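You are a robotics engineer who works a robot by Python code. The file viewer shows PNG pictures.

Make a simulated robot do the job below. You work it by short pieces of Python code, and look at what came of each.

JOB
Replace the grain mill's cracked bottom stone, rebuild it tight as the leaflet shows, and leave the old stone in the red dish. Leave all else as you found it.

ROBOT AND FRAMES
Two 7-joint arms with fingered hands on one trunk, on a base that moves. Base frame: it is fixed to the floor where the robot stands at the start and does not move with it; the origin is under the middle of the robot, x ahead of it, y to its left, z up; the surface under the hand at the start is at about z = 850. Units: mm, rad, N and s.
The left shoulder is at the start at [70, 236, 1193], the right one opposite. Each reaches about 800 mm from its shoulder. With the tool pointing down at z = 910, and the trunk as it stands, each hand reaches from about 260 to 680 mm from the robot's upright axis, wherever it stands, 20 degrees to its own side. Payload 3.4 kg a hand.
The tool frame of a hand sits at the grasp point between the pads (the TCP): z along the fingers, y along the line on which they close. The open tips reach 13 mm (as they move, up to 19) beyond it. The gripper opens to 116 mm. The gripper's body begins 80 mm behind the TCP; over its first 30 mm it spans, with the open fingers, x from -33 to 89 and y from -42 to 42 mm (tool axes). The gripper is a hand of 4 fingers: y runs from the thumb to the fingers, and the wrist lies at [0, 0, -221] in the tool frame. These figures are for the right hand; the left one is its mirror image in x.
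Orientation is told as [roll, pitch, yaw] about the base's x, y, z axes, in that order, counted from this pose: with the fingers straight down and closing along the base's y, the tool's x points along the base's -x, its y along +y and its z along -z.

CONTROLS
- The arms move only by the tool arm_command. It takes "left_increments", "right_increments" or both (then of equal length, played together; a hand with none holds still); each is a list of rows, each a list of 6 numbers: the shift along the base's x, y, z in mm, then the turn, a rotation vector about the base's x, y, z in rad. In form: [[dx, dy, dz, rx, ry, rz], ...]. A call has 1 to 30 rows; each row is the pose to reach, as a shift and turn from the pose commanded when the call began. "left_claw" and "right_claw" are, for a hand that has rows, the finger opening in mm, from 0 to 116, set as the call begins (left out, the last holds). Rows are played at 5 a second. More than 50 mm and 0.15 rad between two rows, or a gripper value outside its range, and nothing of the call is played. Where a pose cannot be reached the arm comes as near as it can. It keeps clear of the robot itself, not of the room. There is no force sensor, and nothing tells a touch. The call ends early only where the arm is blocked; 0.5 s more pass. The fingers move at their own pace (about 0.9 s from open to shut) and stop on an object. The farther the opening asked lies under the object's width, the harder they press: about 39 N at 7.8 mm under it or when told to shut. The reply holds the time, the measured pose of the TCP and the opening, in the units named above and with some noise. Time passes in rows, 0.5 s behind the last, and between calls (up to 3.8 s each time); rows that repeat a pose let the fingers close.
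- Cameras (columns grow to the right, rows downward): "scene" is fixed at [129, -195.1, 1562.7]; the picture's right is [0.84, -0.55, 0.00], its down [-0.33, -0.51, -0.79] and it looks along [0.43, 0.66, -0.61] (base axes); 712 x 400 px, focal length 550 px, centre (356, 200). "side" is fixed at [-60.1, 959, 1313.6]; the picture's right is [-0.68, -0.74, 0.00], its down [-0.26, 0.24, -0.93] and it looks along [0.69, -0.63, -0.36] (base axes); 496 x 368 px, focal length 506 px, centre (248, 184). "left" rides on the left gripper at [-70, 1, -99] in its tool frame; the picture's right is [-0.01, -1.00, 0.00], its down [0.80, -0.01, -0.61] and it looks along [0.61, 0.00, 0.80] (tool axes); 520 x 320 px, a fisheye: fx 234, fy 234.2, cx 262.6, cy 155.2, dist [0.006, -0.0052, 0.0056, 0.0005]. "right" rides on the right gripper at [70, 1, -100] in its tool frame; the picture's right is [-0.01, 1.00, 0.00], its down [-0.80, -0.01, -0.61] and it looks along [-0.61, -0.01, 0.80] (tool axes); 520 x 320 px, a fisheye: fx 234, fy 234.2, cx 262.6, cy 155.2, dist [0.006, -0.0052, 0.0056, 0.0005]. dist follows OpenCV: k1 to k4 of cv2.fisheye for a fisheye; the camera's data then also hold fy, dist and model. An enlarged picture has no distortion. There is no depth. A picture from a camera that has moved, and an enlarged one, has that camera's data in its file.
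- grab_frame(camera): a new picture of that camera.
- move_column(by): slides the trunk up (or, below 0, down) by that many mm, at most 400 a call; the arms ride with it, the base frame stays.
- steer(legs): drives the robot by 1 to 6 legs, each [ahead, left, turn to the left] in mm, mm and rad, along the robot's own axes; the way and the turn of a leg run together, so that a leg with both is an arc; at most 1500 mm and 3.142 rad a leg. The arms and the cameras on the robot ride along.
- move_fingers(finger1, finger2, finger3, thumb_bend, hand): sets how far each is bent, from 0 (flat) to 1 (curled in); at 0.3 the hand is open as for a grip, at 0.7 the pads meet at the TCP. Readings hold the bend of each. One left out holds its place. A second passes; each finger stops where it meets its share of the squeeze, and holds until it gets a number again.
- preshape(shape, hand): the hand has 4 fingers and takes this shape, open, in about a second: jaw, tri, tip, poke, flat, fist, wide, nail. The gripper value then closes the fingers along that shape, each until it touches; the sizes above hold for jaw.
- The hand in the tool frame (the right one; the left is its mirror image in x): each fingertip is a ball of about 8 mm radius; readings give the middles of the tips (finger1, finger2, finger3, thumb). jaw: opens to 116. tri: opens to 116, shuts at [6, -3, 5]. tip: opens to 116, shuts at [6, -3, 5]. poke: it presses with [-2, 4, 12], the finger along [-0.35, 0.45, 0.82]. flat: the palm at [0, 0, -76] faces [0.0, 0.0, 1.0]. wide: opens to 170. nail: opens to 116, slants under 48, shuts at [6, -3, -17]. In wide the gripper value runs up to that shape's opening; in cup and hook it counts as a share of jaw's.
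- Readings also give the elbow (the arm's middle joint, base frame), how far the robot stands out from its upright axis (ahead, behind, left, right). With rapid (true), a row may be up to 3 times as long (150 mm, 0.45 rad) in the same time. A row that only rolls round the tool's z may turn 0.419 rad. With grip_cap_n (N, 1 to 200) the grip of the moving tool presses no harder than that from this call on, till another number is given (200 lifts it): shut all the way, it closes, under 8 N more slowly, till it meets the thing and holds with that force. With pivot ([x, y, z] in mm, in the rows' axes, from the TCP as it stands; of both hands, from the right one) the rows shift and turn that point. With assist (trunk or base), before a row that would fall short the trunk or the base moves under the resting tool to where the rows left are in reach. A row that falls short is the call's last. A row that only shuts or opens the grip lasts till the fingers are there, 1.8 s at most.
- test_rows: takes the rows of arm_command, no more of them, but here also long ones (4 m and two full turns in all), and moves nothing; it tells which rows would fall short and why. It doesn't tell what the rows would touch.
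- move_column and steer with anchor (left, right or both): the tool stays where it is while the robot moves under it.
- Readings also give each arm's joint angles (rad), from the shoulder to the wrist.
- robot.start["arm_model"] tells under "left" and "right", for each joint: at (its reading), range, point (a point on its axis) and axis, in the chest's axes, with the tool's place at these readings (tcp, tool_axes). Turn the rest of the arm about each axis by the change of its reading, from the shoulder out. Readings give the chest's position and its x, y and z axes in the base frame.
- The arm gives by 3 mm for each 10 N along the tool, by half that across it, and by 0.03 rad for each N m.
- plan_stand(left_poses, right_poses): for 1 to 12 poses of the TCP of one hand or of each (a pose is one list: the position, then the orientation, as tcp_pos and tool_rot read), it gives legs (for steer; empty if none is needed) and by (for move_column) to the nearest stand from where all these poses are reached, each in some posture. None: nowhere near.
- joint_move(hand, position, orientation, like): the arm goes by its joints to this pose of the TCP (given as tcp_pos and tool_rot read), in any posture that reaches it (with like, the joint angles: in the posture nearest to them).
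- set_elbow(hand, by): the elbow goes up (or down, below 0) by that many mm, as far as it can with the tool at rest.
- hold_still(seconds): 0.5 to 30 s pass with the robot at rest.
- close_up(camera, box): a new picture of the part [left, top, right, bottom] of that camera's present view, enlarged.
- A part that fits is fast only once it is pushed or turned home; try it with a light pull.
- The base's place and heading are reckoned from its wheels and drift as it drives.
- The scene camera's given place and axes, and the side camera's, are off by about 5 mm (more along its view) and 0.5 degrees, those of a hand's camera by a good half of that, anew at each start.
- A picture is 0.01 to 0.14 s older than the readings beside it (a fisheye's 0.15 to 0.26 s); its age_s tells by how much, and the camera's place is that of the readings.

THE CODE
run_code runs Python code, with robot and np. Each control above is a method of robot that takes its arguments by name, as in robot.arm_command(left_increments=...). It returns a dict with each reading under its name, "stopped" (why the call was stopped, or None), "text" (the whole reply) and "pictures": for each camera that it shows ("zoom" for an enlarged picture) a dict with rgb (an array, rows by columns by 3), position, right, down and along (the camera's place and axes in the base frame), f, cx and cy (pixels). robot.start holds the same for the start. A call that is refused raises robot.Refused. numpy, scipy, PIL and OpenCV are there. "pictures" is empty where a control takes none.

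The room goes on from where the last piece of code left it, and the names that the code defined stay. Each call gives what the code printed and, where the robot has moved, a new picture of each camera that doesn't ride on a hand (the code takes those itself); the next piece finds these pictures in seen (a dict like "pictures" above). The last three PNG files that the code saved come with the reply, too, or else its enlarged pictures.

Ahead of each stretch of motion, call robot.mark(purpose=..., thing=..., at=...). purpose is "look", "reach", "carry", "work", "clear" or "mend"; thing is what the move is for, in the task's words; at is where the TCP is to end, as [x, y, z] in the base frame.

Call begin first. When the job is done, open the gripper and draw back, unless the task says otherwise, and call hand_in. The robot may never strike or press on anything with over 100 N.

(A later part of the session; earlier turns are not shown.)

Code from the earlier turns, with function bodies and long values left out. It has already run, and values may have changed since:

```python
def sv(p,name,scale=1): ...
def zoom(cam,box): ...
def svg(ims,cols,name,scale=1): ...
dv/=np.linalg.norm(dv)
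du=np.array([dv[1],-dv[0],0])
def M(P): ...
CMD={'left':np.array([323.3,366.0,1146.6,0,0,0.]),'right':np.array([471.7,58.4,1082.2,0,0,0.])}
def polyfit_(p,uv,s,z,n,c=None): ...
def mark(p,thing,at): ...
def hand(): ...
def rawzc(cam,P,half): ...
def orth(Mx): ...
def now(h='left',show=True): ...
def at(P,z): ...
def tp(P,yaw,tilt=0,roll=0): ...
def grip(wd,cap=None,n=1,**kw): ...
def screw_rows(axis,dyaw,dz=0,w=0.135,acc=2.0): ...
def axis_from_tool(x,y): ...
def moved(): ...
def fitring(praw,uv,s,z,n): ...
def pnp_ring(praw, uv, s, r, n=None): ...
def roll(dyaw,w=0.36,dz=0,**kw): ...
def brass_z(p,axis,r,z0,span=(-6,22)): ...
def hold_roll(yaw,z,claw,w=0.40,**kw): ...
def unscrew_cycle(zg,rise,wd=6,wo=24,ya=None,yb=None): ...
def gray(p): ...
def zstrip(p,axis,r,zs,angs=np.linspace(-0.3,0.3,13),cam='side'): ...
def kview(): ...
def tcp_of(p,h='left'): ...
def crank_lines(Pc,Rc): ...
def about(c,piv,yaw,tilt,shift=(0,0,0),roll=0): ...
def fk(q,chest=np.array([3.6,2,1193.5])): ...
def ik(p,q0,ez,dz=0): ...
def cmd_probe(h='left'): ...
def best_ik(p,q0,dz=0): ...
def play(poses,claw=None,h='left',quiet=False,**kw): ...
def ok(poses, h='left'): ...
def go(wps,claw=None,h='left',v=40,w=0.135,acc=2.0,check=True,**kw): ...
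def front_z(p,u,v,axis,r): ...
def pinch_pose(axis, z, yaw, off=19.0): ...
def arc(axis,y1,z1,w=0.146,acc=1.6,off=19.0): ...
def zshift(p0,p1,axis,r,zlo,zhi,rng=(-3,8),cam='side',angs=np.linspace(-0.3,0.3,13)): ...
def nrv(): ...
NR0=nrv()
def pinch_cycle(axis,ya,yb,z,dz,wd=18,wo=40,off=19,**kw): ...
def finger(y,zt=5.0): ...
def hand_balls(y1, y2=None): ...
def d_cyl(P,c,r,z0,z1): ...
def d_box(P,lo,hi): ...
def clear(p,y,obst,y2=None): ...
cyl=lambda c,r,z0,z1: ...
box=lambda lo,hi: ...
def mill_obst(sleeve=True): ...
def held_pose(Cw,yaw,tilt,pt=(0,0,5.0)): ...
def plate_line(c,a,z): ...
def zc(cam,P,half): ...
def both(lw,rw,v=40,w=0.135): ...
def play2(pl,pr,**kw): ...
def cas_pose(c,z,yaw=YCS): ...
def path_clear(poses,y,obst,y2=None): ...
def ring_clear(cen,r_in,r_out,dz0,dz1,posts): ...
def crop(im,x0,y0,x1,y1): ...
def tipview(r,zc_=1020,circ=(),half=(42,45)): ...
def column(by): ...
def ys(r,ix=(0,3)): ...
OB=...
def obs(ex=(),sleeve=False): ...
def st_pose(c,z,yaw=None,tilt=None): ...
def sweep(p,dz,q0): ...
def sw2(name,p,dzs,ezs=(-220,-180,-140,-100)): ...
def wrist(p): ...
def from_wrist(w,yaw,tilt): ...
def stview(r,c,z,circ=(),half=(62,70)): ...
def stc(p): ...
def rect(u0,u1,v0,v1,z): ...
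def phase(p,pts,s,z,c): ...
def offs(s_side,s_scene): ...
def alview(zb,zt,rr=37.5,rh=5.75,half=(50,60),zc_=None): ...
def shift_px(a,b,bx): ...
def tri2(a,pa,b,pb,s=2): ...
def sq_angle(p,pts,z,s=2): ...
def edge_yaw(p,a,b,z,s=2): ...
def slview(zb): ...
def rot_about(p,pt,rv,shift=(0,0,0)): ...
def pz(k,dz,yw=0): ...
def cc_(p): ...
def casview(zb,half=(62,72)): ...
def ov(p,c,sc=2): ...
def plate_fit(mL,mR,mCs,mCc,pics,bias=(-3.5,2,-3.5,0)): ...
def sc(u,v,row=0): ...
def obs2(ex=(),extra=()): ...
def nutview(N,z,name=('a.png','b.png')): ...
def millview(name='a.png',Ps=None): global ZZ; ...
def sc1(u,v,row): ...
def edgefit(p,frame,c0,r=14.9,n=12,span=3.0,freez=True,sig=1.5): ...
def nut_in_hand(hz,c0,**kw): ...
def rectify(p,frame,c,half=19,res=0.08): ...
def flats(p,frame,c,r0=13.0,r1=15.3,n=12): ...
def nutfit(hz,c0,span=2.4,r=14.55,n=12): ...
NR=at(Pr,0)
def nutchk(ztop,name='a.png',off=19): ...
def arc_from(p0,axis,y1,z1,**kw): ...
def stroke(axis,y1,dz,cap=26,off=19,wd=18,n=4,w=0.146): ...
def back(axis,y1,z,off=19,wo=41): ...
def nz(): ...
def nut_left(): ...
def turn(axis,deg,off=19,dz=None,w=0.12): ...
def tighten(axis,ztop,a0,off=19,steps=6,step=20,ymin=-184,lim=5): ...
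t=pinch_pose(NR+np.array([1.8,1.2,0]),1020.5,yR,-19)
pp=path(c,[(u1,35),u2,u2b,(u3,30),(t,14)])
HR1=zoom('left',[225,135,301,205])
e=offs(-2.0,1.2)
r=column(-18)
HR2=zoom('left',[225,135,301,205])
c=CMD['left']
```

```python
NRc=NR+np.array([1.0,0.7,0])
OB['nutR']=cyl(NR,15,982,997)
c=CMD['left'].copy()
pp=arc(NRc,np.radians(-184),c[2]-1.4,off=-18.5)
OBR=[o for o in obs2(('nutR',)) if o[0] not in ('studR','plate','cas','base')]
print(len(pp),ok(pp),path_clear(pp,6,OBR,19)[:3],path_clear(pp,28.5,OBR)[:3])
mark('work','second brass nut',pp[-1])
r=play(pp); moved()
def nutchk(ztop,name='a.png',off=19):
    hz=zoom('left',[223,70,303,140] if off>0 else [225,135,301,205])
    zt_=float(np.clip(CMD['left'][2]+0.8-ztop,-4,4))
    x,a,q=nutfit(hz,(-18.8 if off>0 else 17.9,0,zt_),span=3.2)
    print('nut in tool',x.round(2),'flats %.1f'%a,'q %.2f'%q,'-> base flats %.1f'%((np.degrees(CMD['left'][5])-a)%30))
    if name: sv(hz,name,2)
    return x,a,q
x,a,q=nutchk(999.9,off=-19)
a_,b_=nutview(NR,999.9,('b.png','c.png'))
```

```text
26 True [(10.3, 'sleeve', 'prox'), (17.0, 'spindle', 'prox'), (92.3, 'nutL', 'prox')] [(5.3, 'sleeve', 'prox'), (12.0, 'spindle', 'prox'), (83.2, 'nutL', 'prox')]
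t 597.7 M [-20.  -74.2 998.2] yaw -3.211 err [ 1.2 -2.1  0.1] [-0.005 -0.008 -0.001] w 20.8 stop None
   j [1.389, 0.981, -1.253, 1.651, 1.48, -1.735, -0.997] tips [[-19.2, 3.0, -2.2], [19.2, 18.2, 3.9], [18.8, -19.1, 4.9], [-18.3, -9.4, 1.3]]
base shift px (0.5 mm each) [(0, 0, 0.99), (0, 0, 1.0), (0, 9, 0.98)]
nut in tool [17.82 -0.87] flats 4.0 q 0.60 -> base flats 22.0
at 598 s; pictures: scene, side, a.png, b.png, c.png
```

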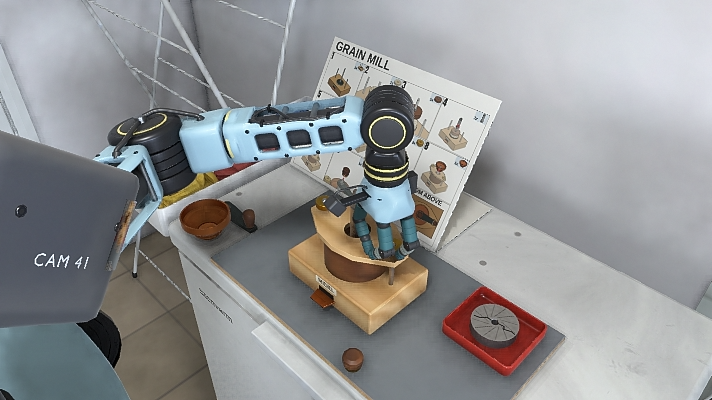

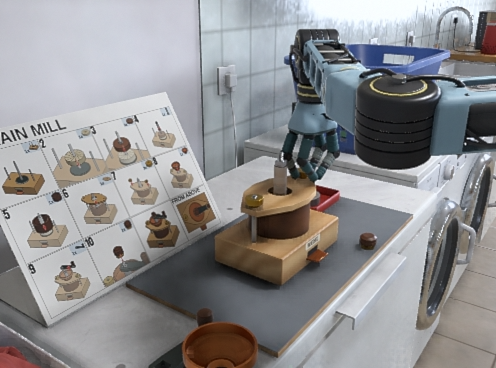

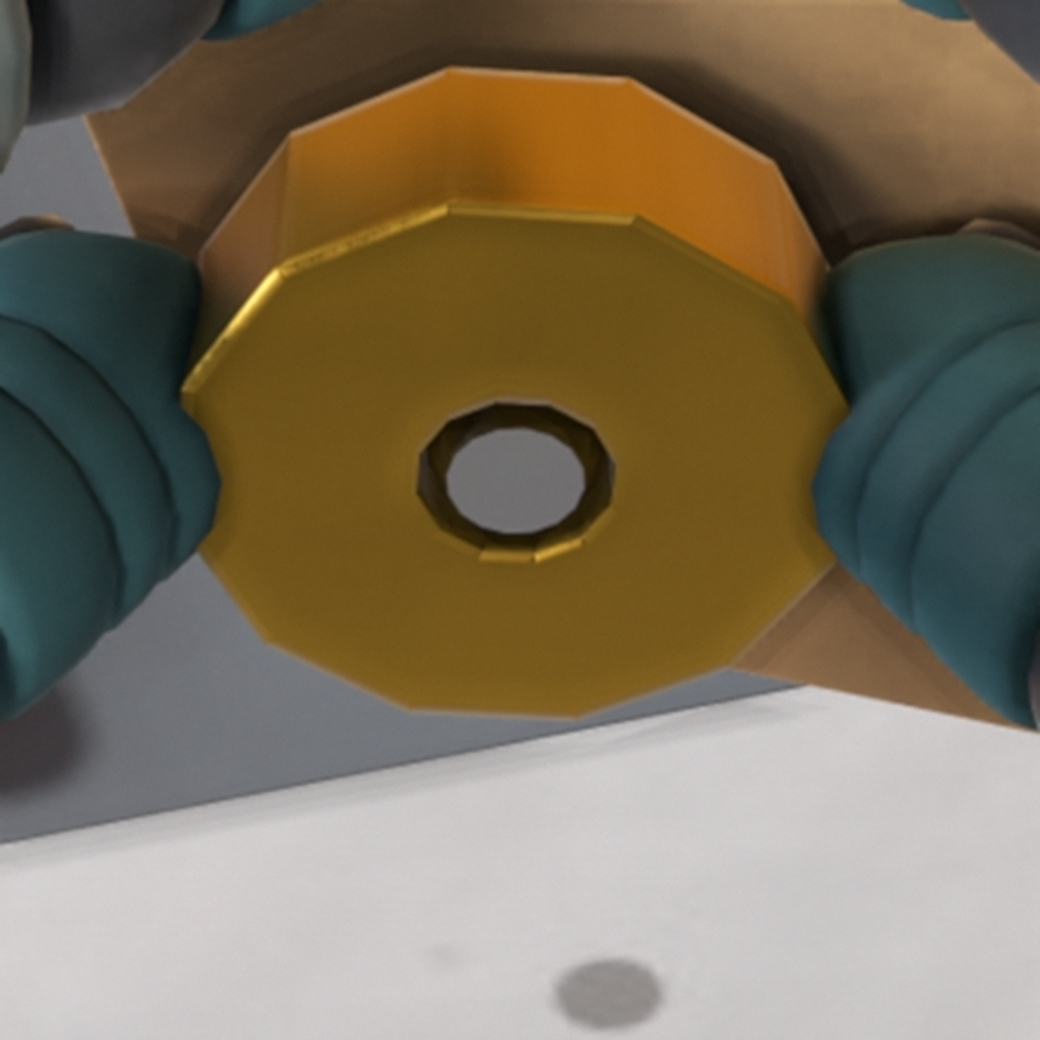

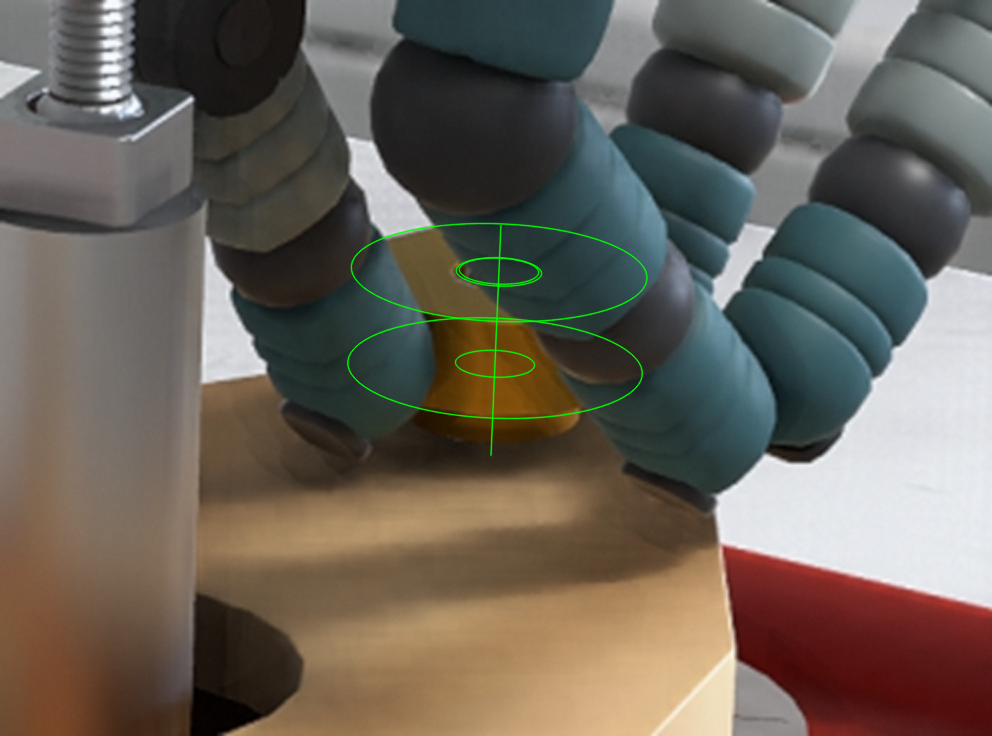

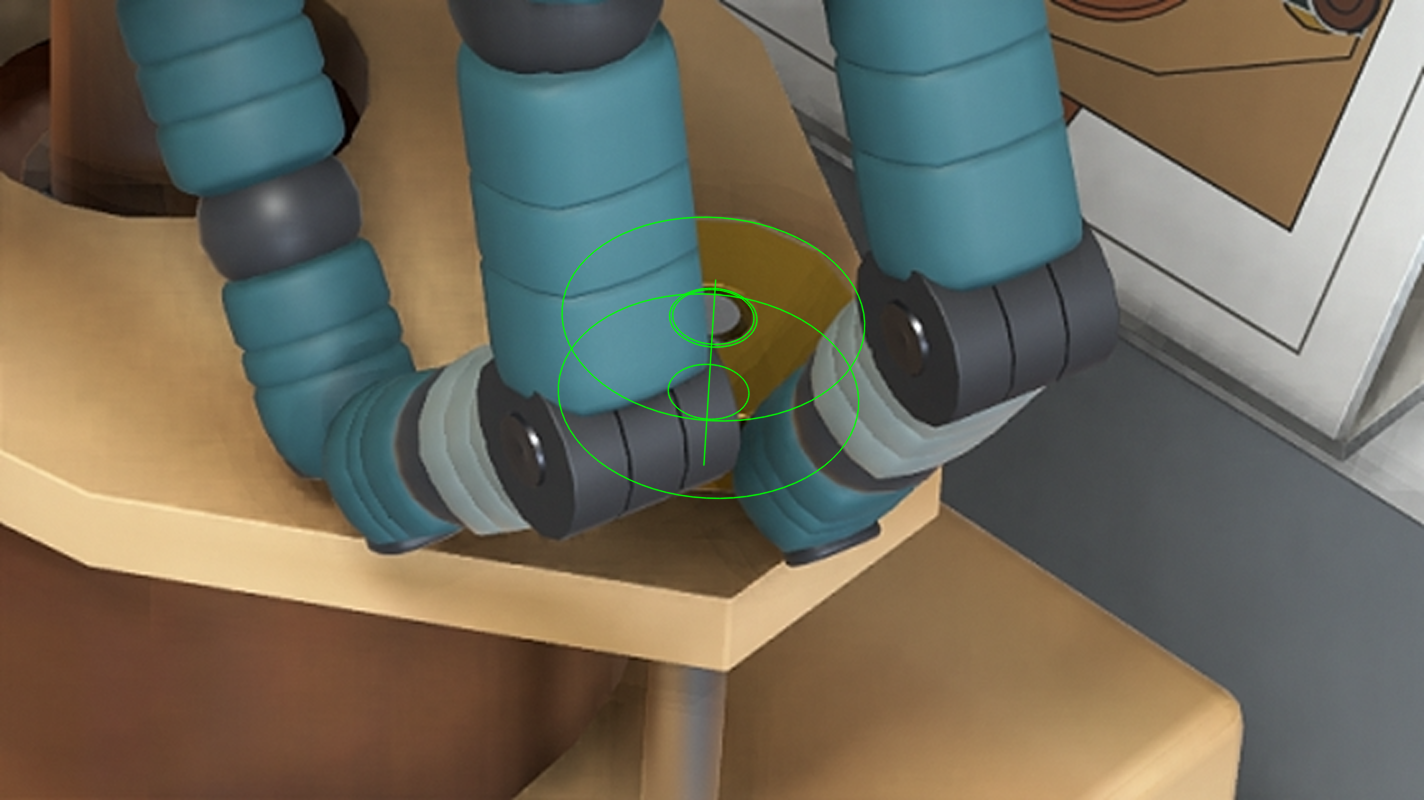

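```python
def cycle(axis,ztop,a,off,cap=32,yend=-184,zoff=-0.6):
    fl=(np.degrees(CMD['left'][5])-a)%30; ys_=fl+2.0
    if ys_>31: ys_-=30
    back(axis,np.radians(ys_),ztop+zoff,off=off)
    x,a,q=nutchk(ztop,None,off)
    x0=-18.8 if off>0 else 17.9
    if not(abs(a-2)<3.5 and abs(x[0]-x0)<1.7 and abs(x[1])<2.2): print('NOT CLOSED'); return None,ztop
    dz=-(ys_-yend)/288
    r=stroke(axis,np.radians(yend),dz,cap=cap,off=off)
    x,a,q=nutchk(ztop+dz,'a.png',off)
    if abs(a)>8 or abs(x[0]-x0)>2: print('CHECK'); return None,ztop+dz
    return a,ztop+dz
ztop=999.7
for k in range(2):
    a,ztop=cycle(NRc,ztop,a,-19)
    if a is None: break
print(ztop)
a_,b_=nutview(NR,ztop,('b.png','c.png'))
```

```text
nut in tool [17.9 -0. ] flats 1.3 q 0.83 -> base flats 22.7
t 610.2 tips [[-19.2, 2.6, -0.9], [19.2, 19.5, 3.3], [19.3, -20.1, 3.1], [-18.9, -10.3, 0.9]] err [-0.7 -1.1  0.2]
base shift px (0.5 mm each) [(0, 0, 0.99), (0, 0, 1.0), (0, 4, 0.99)]
nut in tool [18.02 -0.47] flats 9.0 q 0.70 -> base flats 17.0
CHECK
998.977875074082
at 610 s; pictures: scene, side, a.png, b.png, c.png
```

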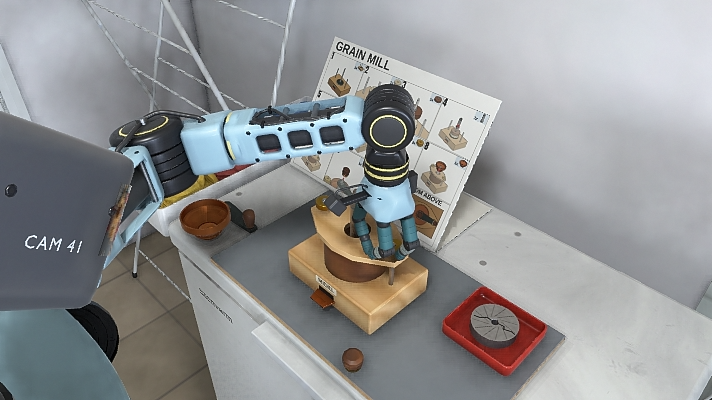

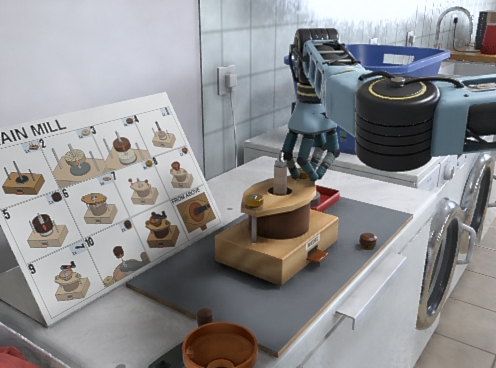

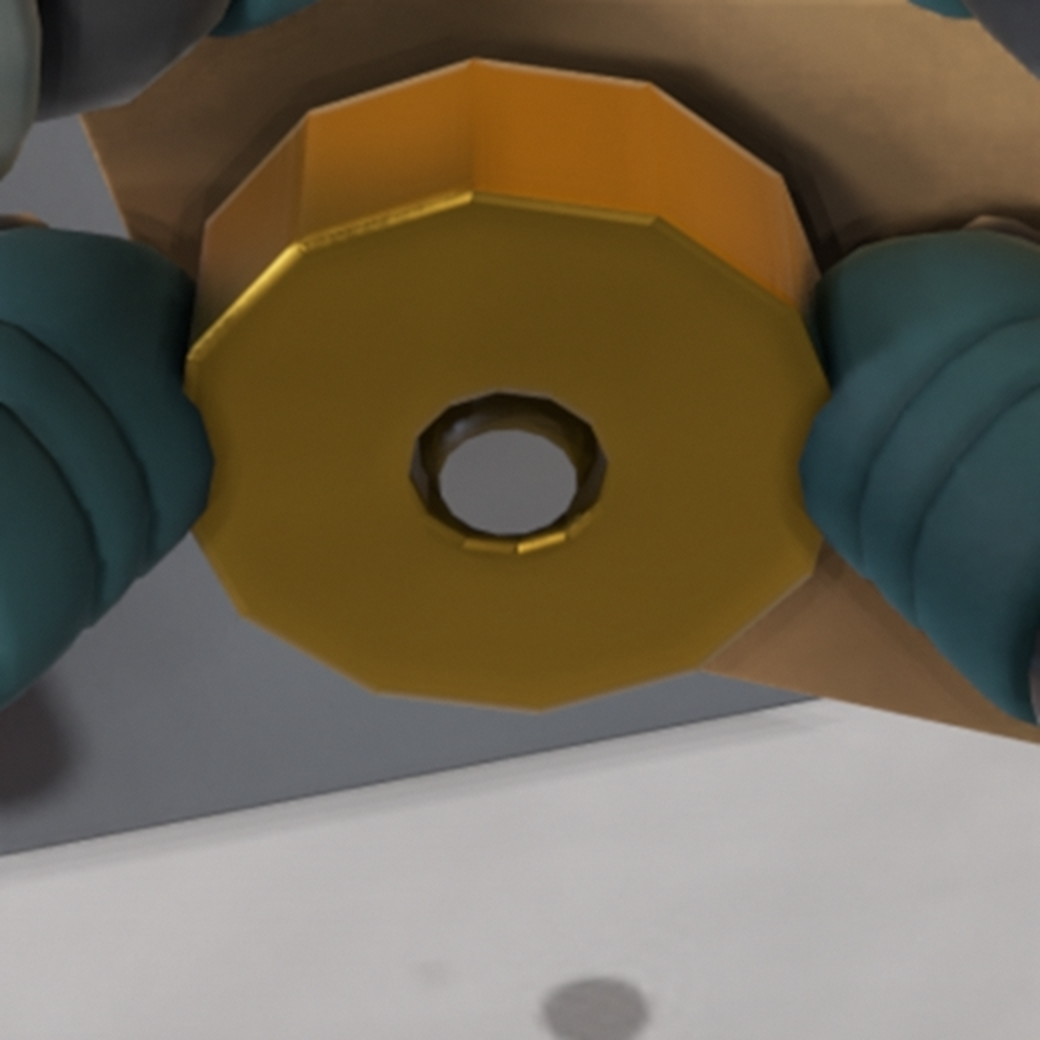

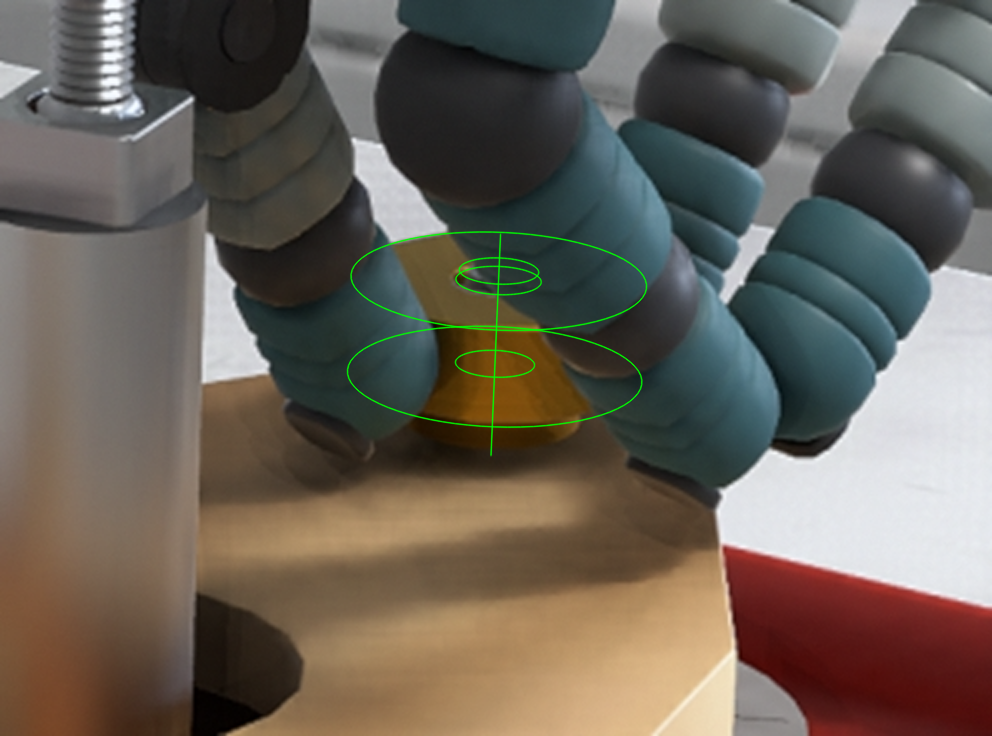

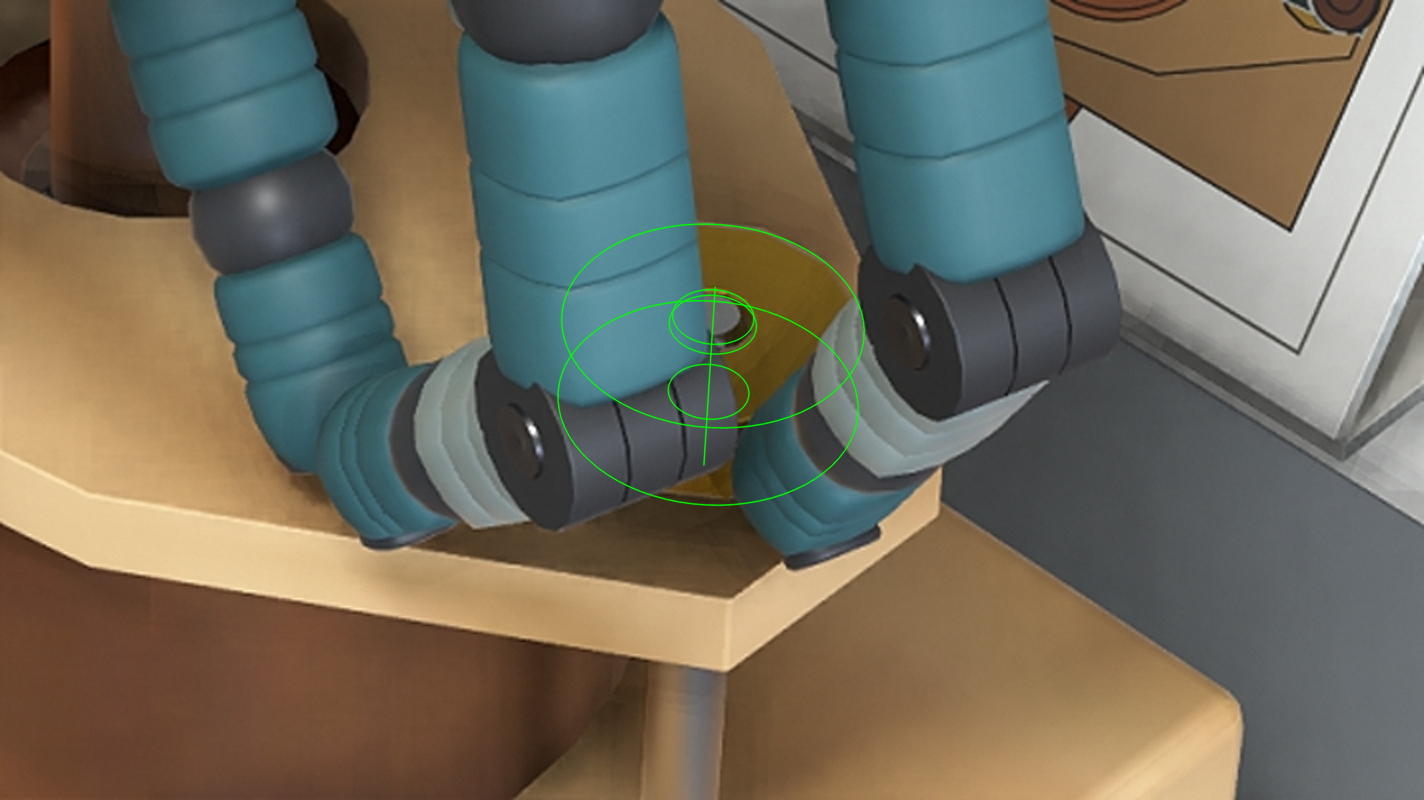

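```python
def cycle(axis,ztop,a,off,cap=32,yend=-184,zoff=-0.6,lead=0.5):
    fl=(np.degrees(CMD['left'][5])-a)%30; ys_=fl+lead
    if ys_>31: ys_-=30
    back(axis,np.radians(ys_),ztop+zoff,off=off)
    x,a,q=nutchk(ztop,None,off)
    x0=-18.8 if off>0 else 17.9
    if not(abs(a-lead)<3.5 and abs(x[0]-x0)<1.7 and abs(x[1])<2.2): print('NOT CLOSED'); return None,ztop
    play([CMD['left']]*2,claw=18,grip_cap_n=cap,quiet=True)
    x,a,q=nutchk(ztop,'a.png',off)
    if abs(a)>10 or abs(x[0]-x0)>2: print('BAD GRIP'); return None,ztop
    dz=-(ys_-yend)/288
    r=turn(axis,ys_-yend,off=off,w=0.146)
    x,a,q=nutchk(ztop+dz,'a.png',off)
    if abs(a)>11 or abs(x[0]-x0)>2: print('CHECK'); return None,ztop+dz
    return a,ztop+dz
a=9.0; ztop=998.9
for k in range(2):
    a,ztop=cycle(NRc,ztop,a,-19)
    if a is None: break
print(ztop)
a_,b_=nutview(NR,ztop,('b.png','c.png'))
```

```text
nut in tool [17.5 -0.4] flats -0.1 q 0.82 -> base flats 17.6
nut in tool [18.3  0.4] flats -1.1 q 0.76 -> base flats 18.6
t 622.0 yaw -184.0 tips [[-19.0, 17.5, 4.4], [18.8, 19.0, 4.7], [18.5, -19.7, 4.7], [-18.9, -16.7, 5.2]] err [-0.5 -1.7  0.8] [-0.003 -0.005 -0.003]
base shift px (0.5 mm each) [(0, 0, 1.0), (0, 0, 1.0), (0, 3, 0.99)]
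nut in tool [18.49 -0.16] flats -11.0 q 0.70 -> base flats 7.0
CHECK
998.2003472222221
at 622 s; pictures: scene, side, a.png, b.png, c.png
```

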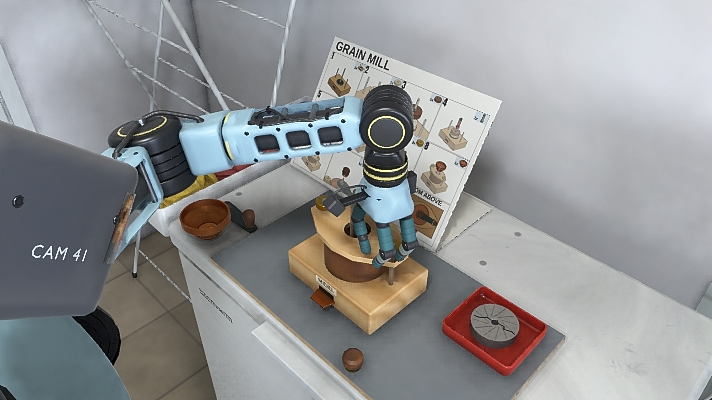

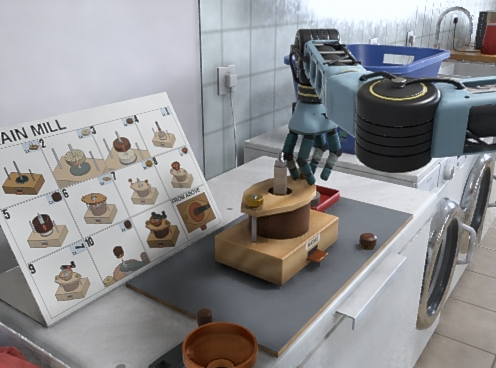

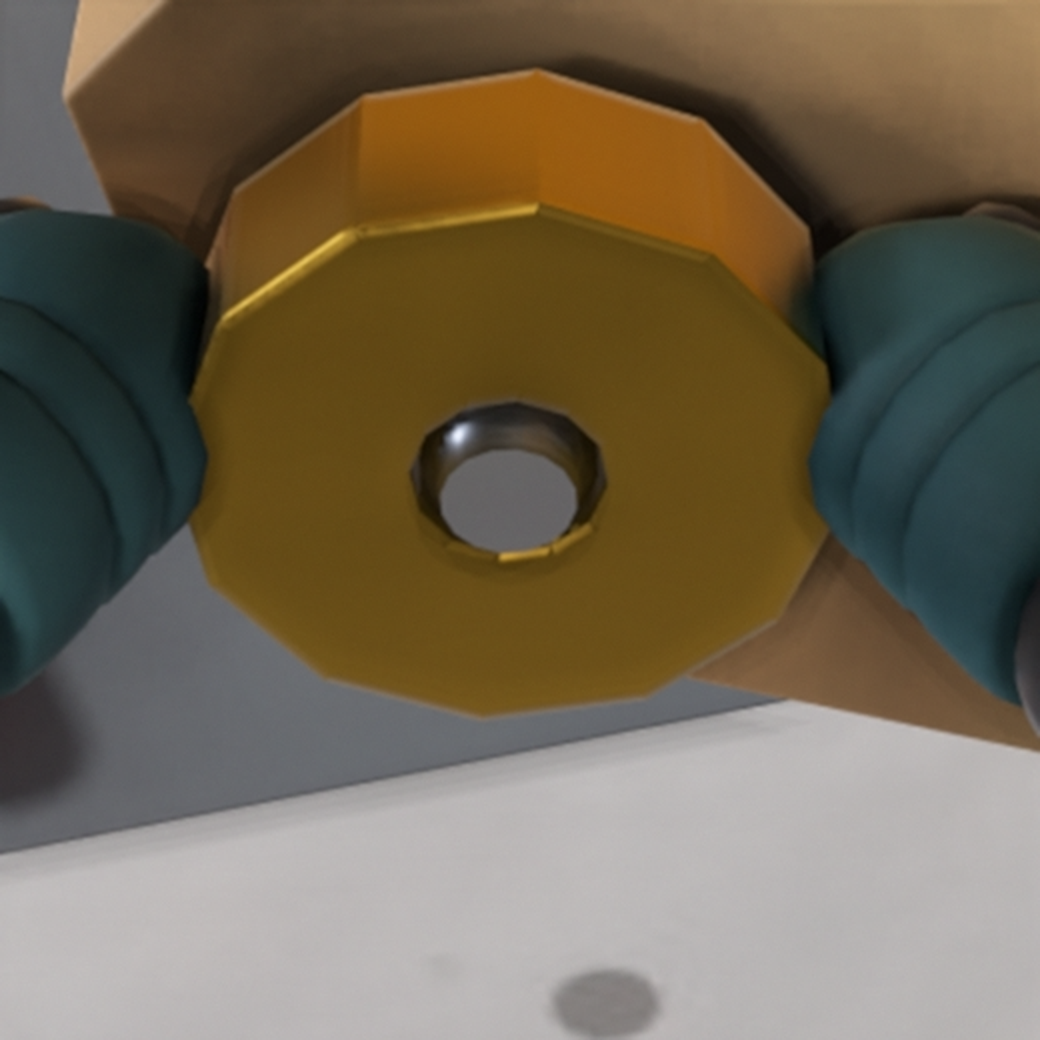

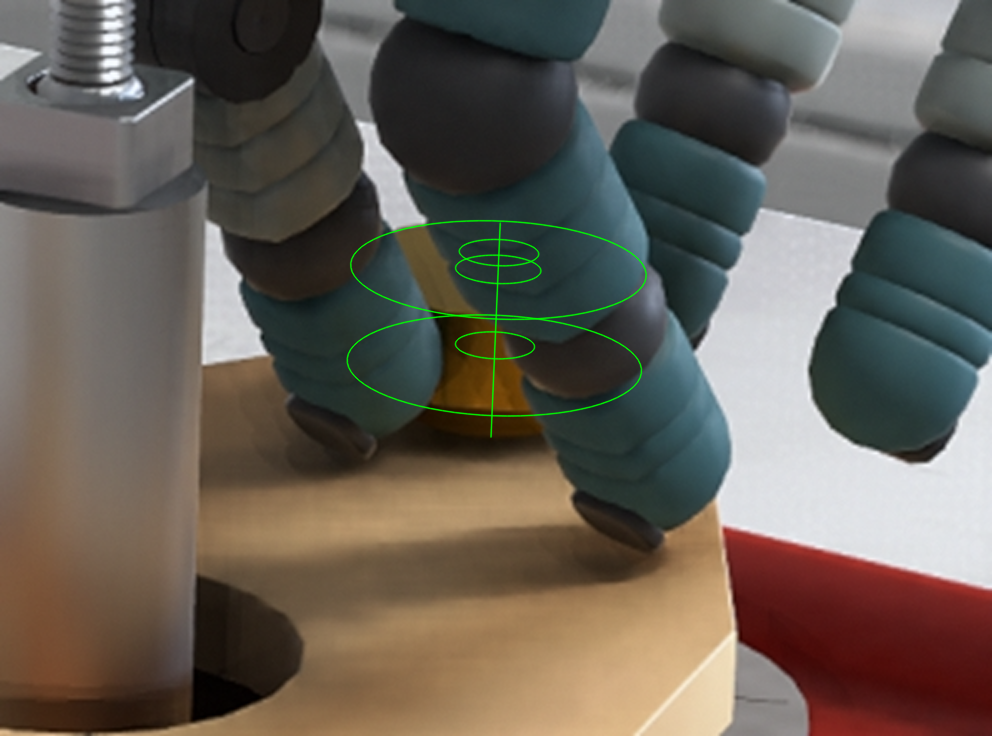

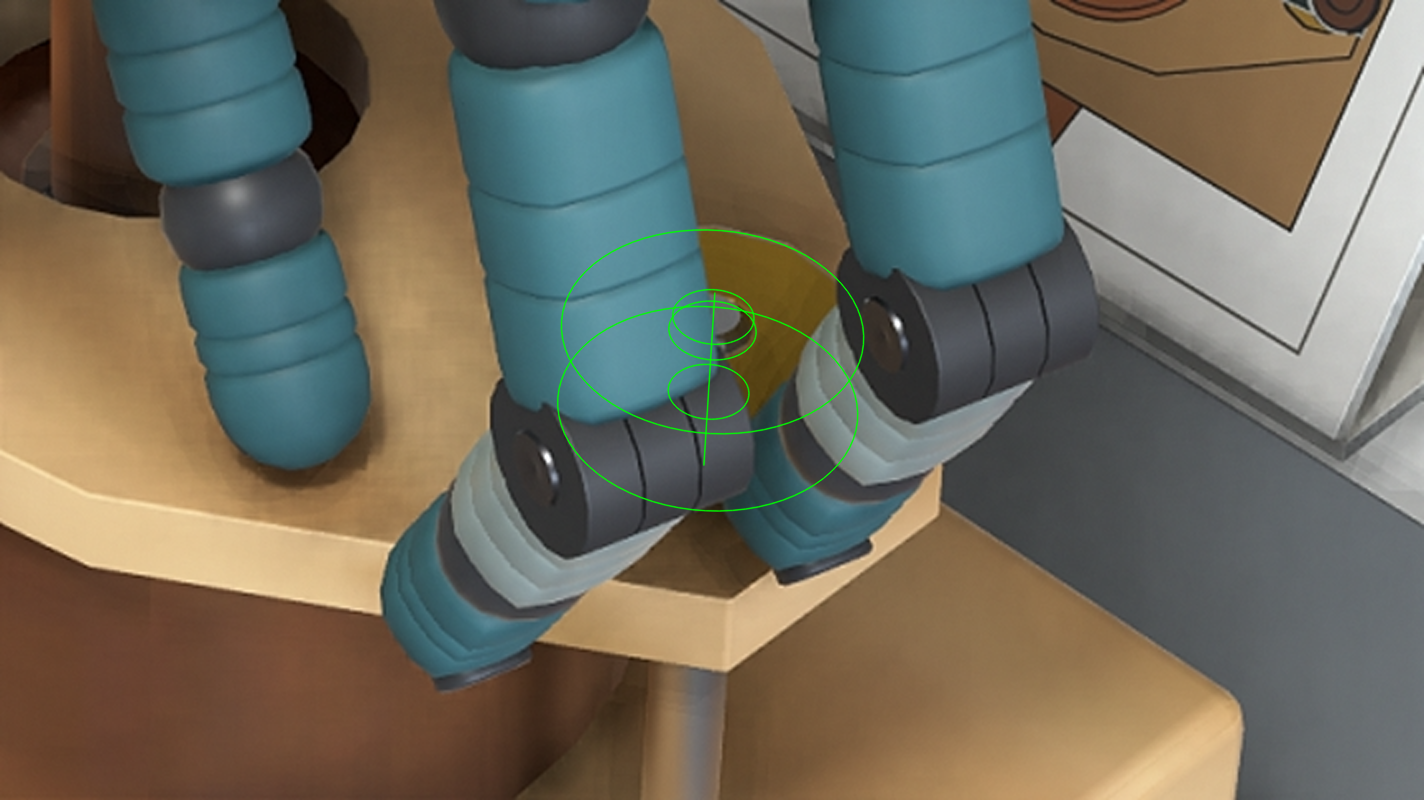

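```python
def cycle(axis,ztop,a,off,cap=32,yend=-184,zoff=-0.6,lead=0.5,wd=10):
    fl=(np.degrees(CMD['left'][5])-a)%30; ys_=fl+lead
    if ys_>31: ys_-=30
    back(axis,np.radians(ys_),ztop+zoff,off=off)
    x,a,q=nutchk(ztop,None,off)
    x0=-18.8 if off>0 else 17.9
    if not(abs(a-lead)<3.5 and abs(x[0]-x0)<1.7 and abs(x[1])<2.2): print('NOT CLOSED'); return None,ztop
    r=play([CMD['left']]*3,claw=wd,grip_cap_n=cap,quiet=True); print(r['left_fingertips'])
    x,a,q=nutchk(ztop,'a.png',off)
    if abs(a)>10 or abs(x[0]-x0)>2: print('BAD GRIP'); return None,ztop
    if yend is None: return a,ztop
    dz=-(ys_-yend)/288
    r=turn(axis,ys_-yend,off=off,w=0.146)
    x,a,q=nutchk(ztop+dz,'a.png',off)
    if abs(a)>11 or abs(x[0]-x0)>2: print('CHECK'); return None,ztop+dz
    return a,ztop+dz
a,ztop=cycle(NRc,998.25,-11.0,-19)
print(ztop)
a_,b_=nutview(NR,ztop,('b.png','c.png'))
```

```text
nut in tool [17.5 -1.2] flats 0.1 q 0.80 -> base flats 7.4
[[-19.3, 3.1, -3.6], [18.6, 18.4, 3.7], [19.2, -19.4, 4.6], [-18.9, -6.7, -1.0]]
nut in tool [18.93 -0.08] flats -1.2 q 0.80 -> base flats 8.7
t 638.4 yaw -184.0 tips [[-19.3, 3.1, -3.6], [18.6, 18.4, 3.7], [19.2, -19.4, 4.6], [-18.9, -6.7, -1.0]] err [-0.5 -1.4  1. ] [-0.001 -0.002 -0.003]
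base shift px (0.5 mm each) [(0, 0, 0.99), (0, 0, 1.0), (0, 4, 0.99)]
nut in tool [18.53 -0.23] flats -4.4 q 0.70 -> base flats 0.4
997.5850694444445
at 641 s; pictures: scene, side, a.png, b.png, c.png
```

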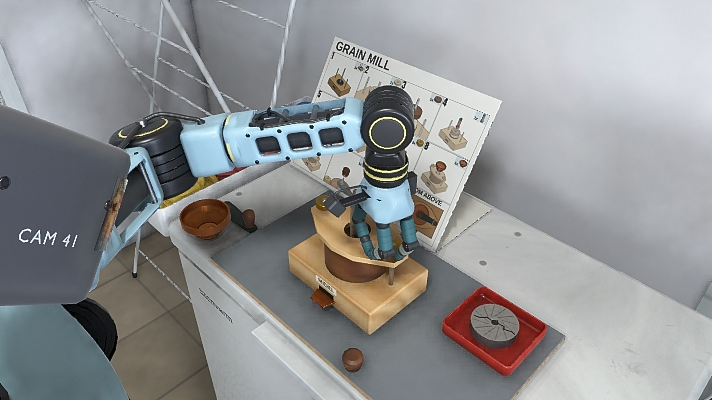

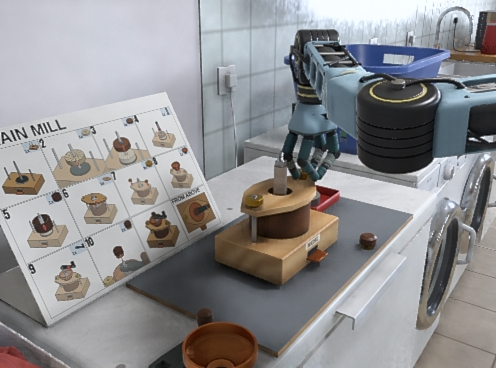

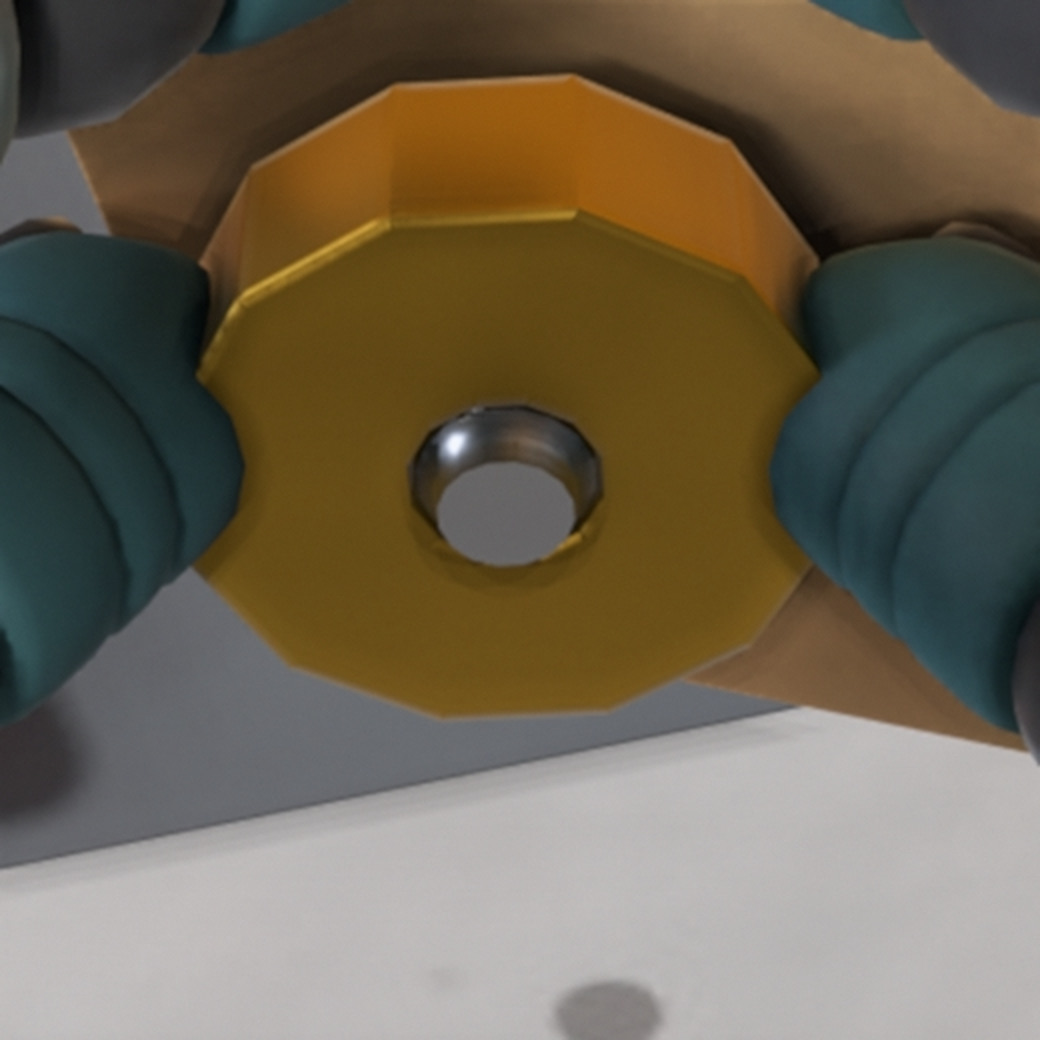

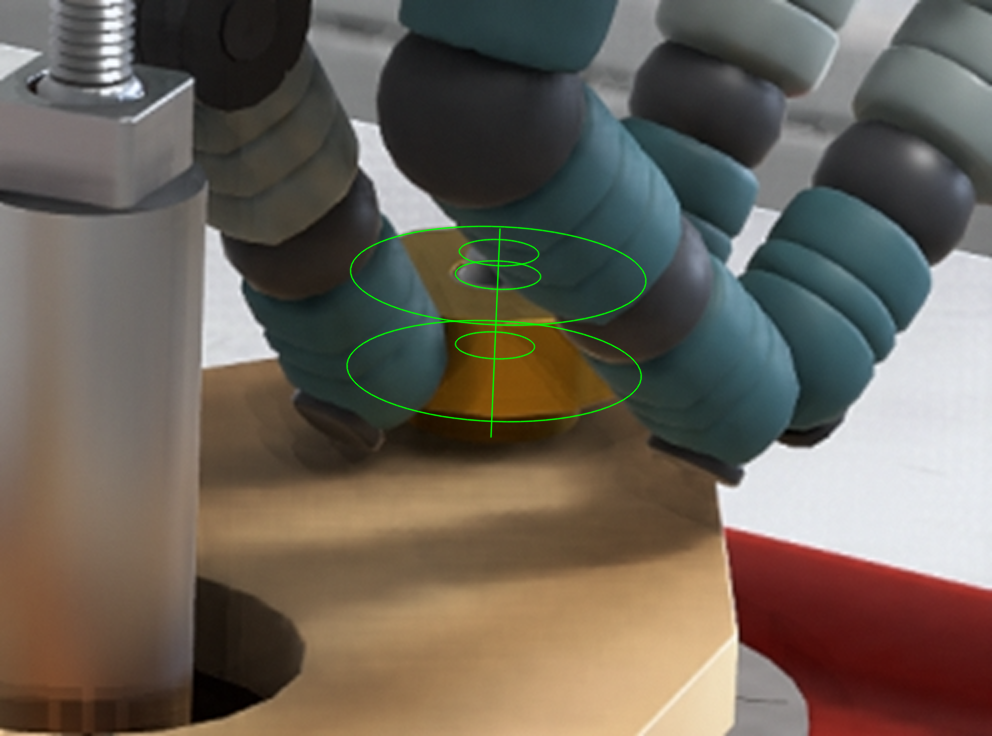

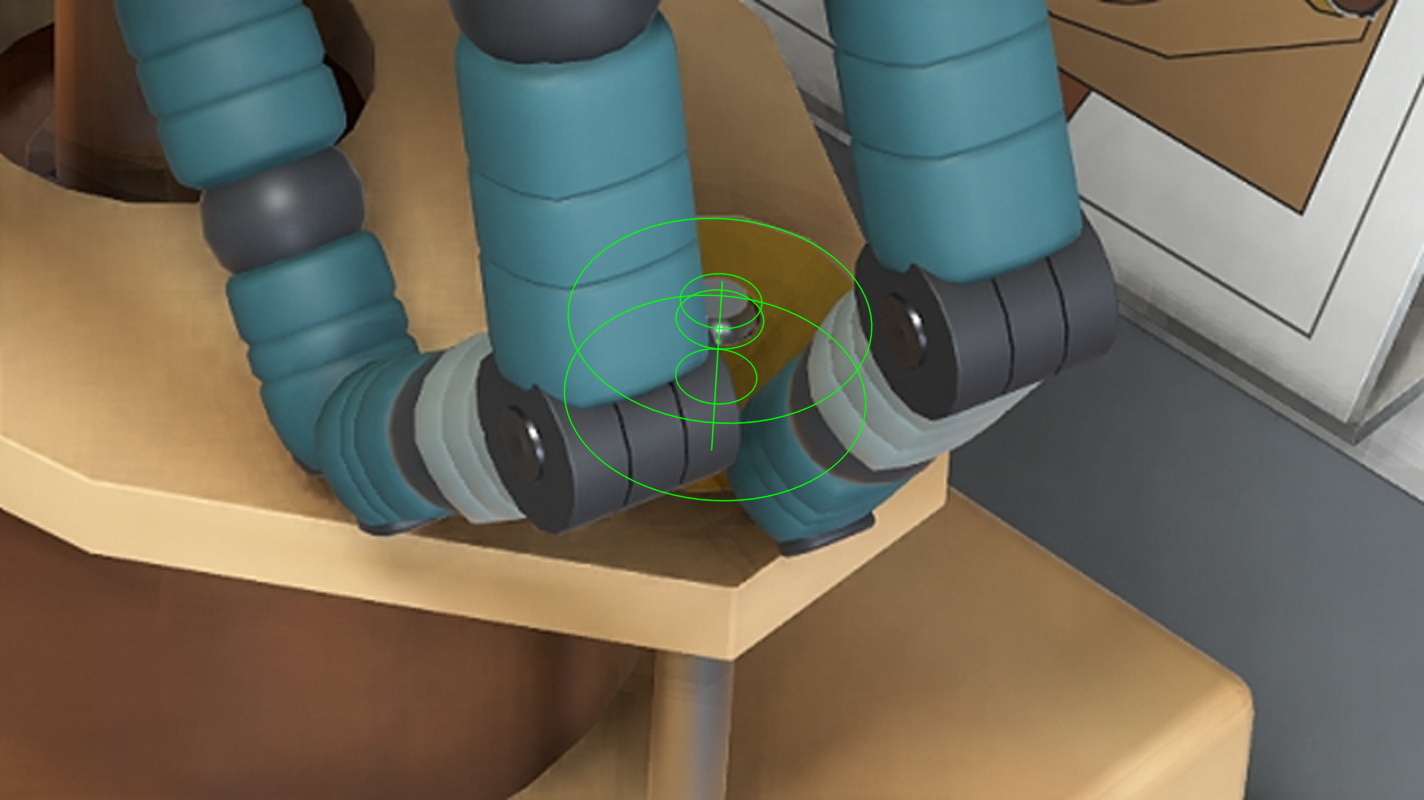

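```python
back(NRc,np.radians(30.8),997.0,off=-19)
x,a,q=nutchk(997.7,None,-19)
assert abs(a)<4 and abs(x[0]-17.9)<1.7 and abs(x[1])<2.2
r=play([CMD['left']]*3,claw=12,grip_cap_n=200,quiet=True); print(r['left_fingertips'])
x,a,q=nutchk(997.7,None,-19)
assert abs(a)<7
r=turn(NRc,100,off=-19,w=0.146)
x,a,q=nutchk(997.35,'a.png',-19)
print(type(NR0), [p['rgb'].shape for p in NR0] if not isinstance(NR0,dict) else NR0['rgb'].shape)
n=zoom('side',[286,160,318,190])
ref=NR0[0] if not isinstance(NR0,dict) else NR0
svg([ref['rgb'],n['rgb']],2,'b.png',2)
```

```text
nut in tool [17.1 -0.8] flats 0.8 q 0.85 -> base flats 30.0
[[-19.0, 1.3, -3.3], [19.5, 19.0, 4.0], [19.8, -19.1, 4.2], [-18.2, -7.7, -0.4]]
nut in tool [17.5 -0.4] flats 2.8 q 0.85 -> base flats 28.0
t 656.7 yaw -69.2 tips [[-19.0, 1.3, -3.3], [19.5, 19.0, 4.0], [19.6, -17.7, 4.5], [-18.2, -7.7, -0.4]] err [-0.9  0.4 -0.6] [ 0.003 -0.005 -0.002]
base shift px (0.5 mm each) [(0, 0, 0.99), (0, 0, 1.0), (0, 2, 0.99)]
nut in tool [18.29  0.37] flats 3.1 q 0.73 -> base flats 17.7
<class 'tuple'> [(368, 496, 3), (520, 520, 3)]
at 658 s; pictures: scene, side, a.png, b.png
```

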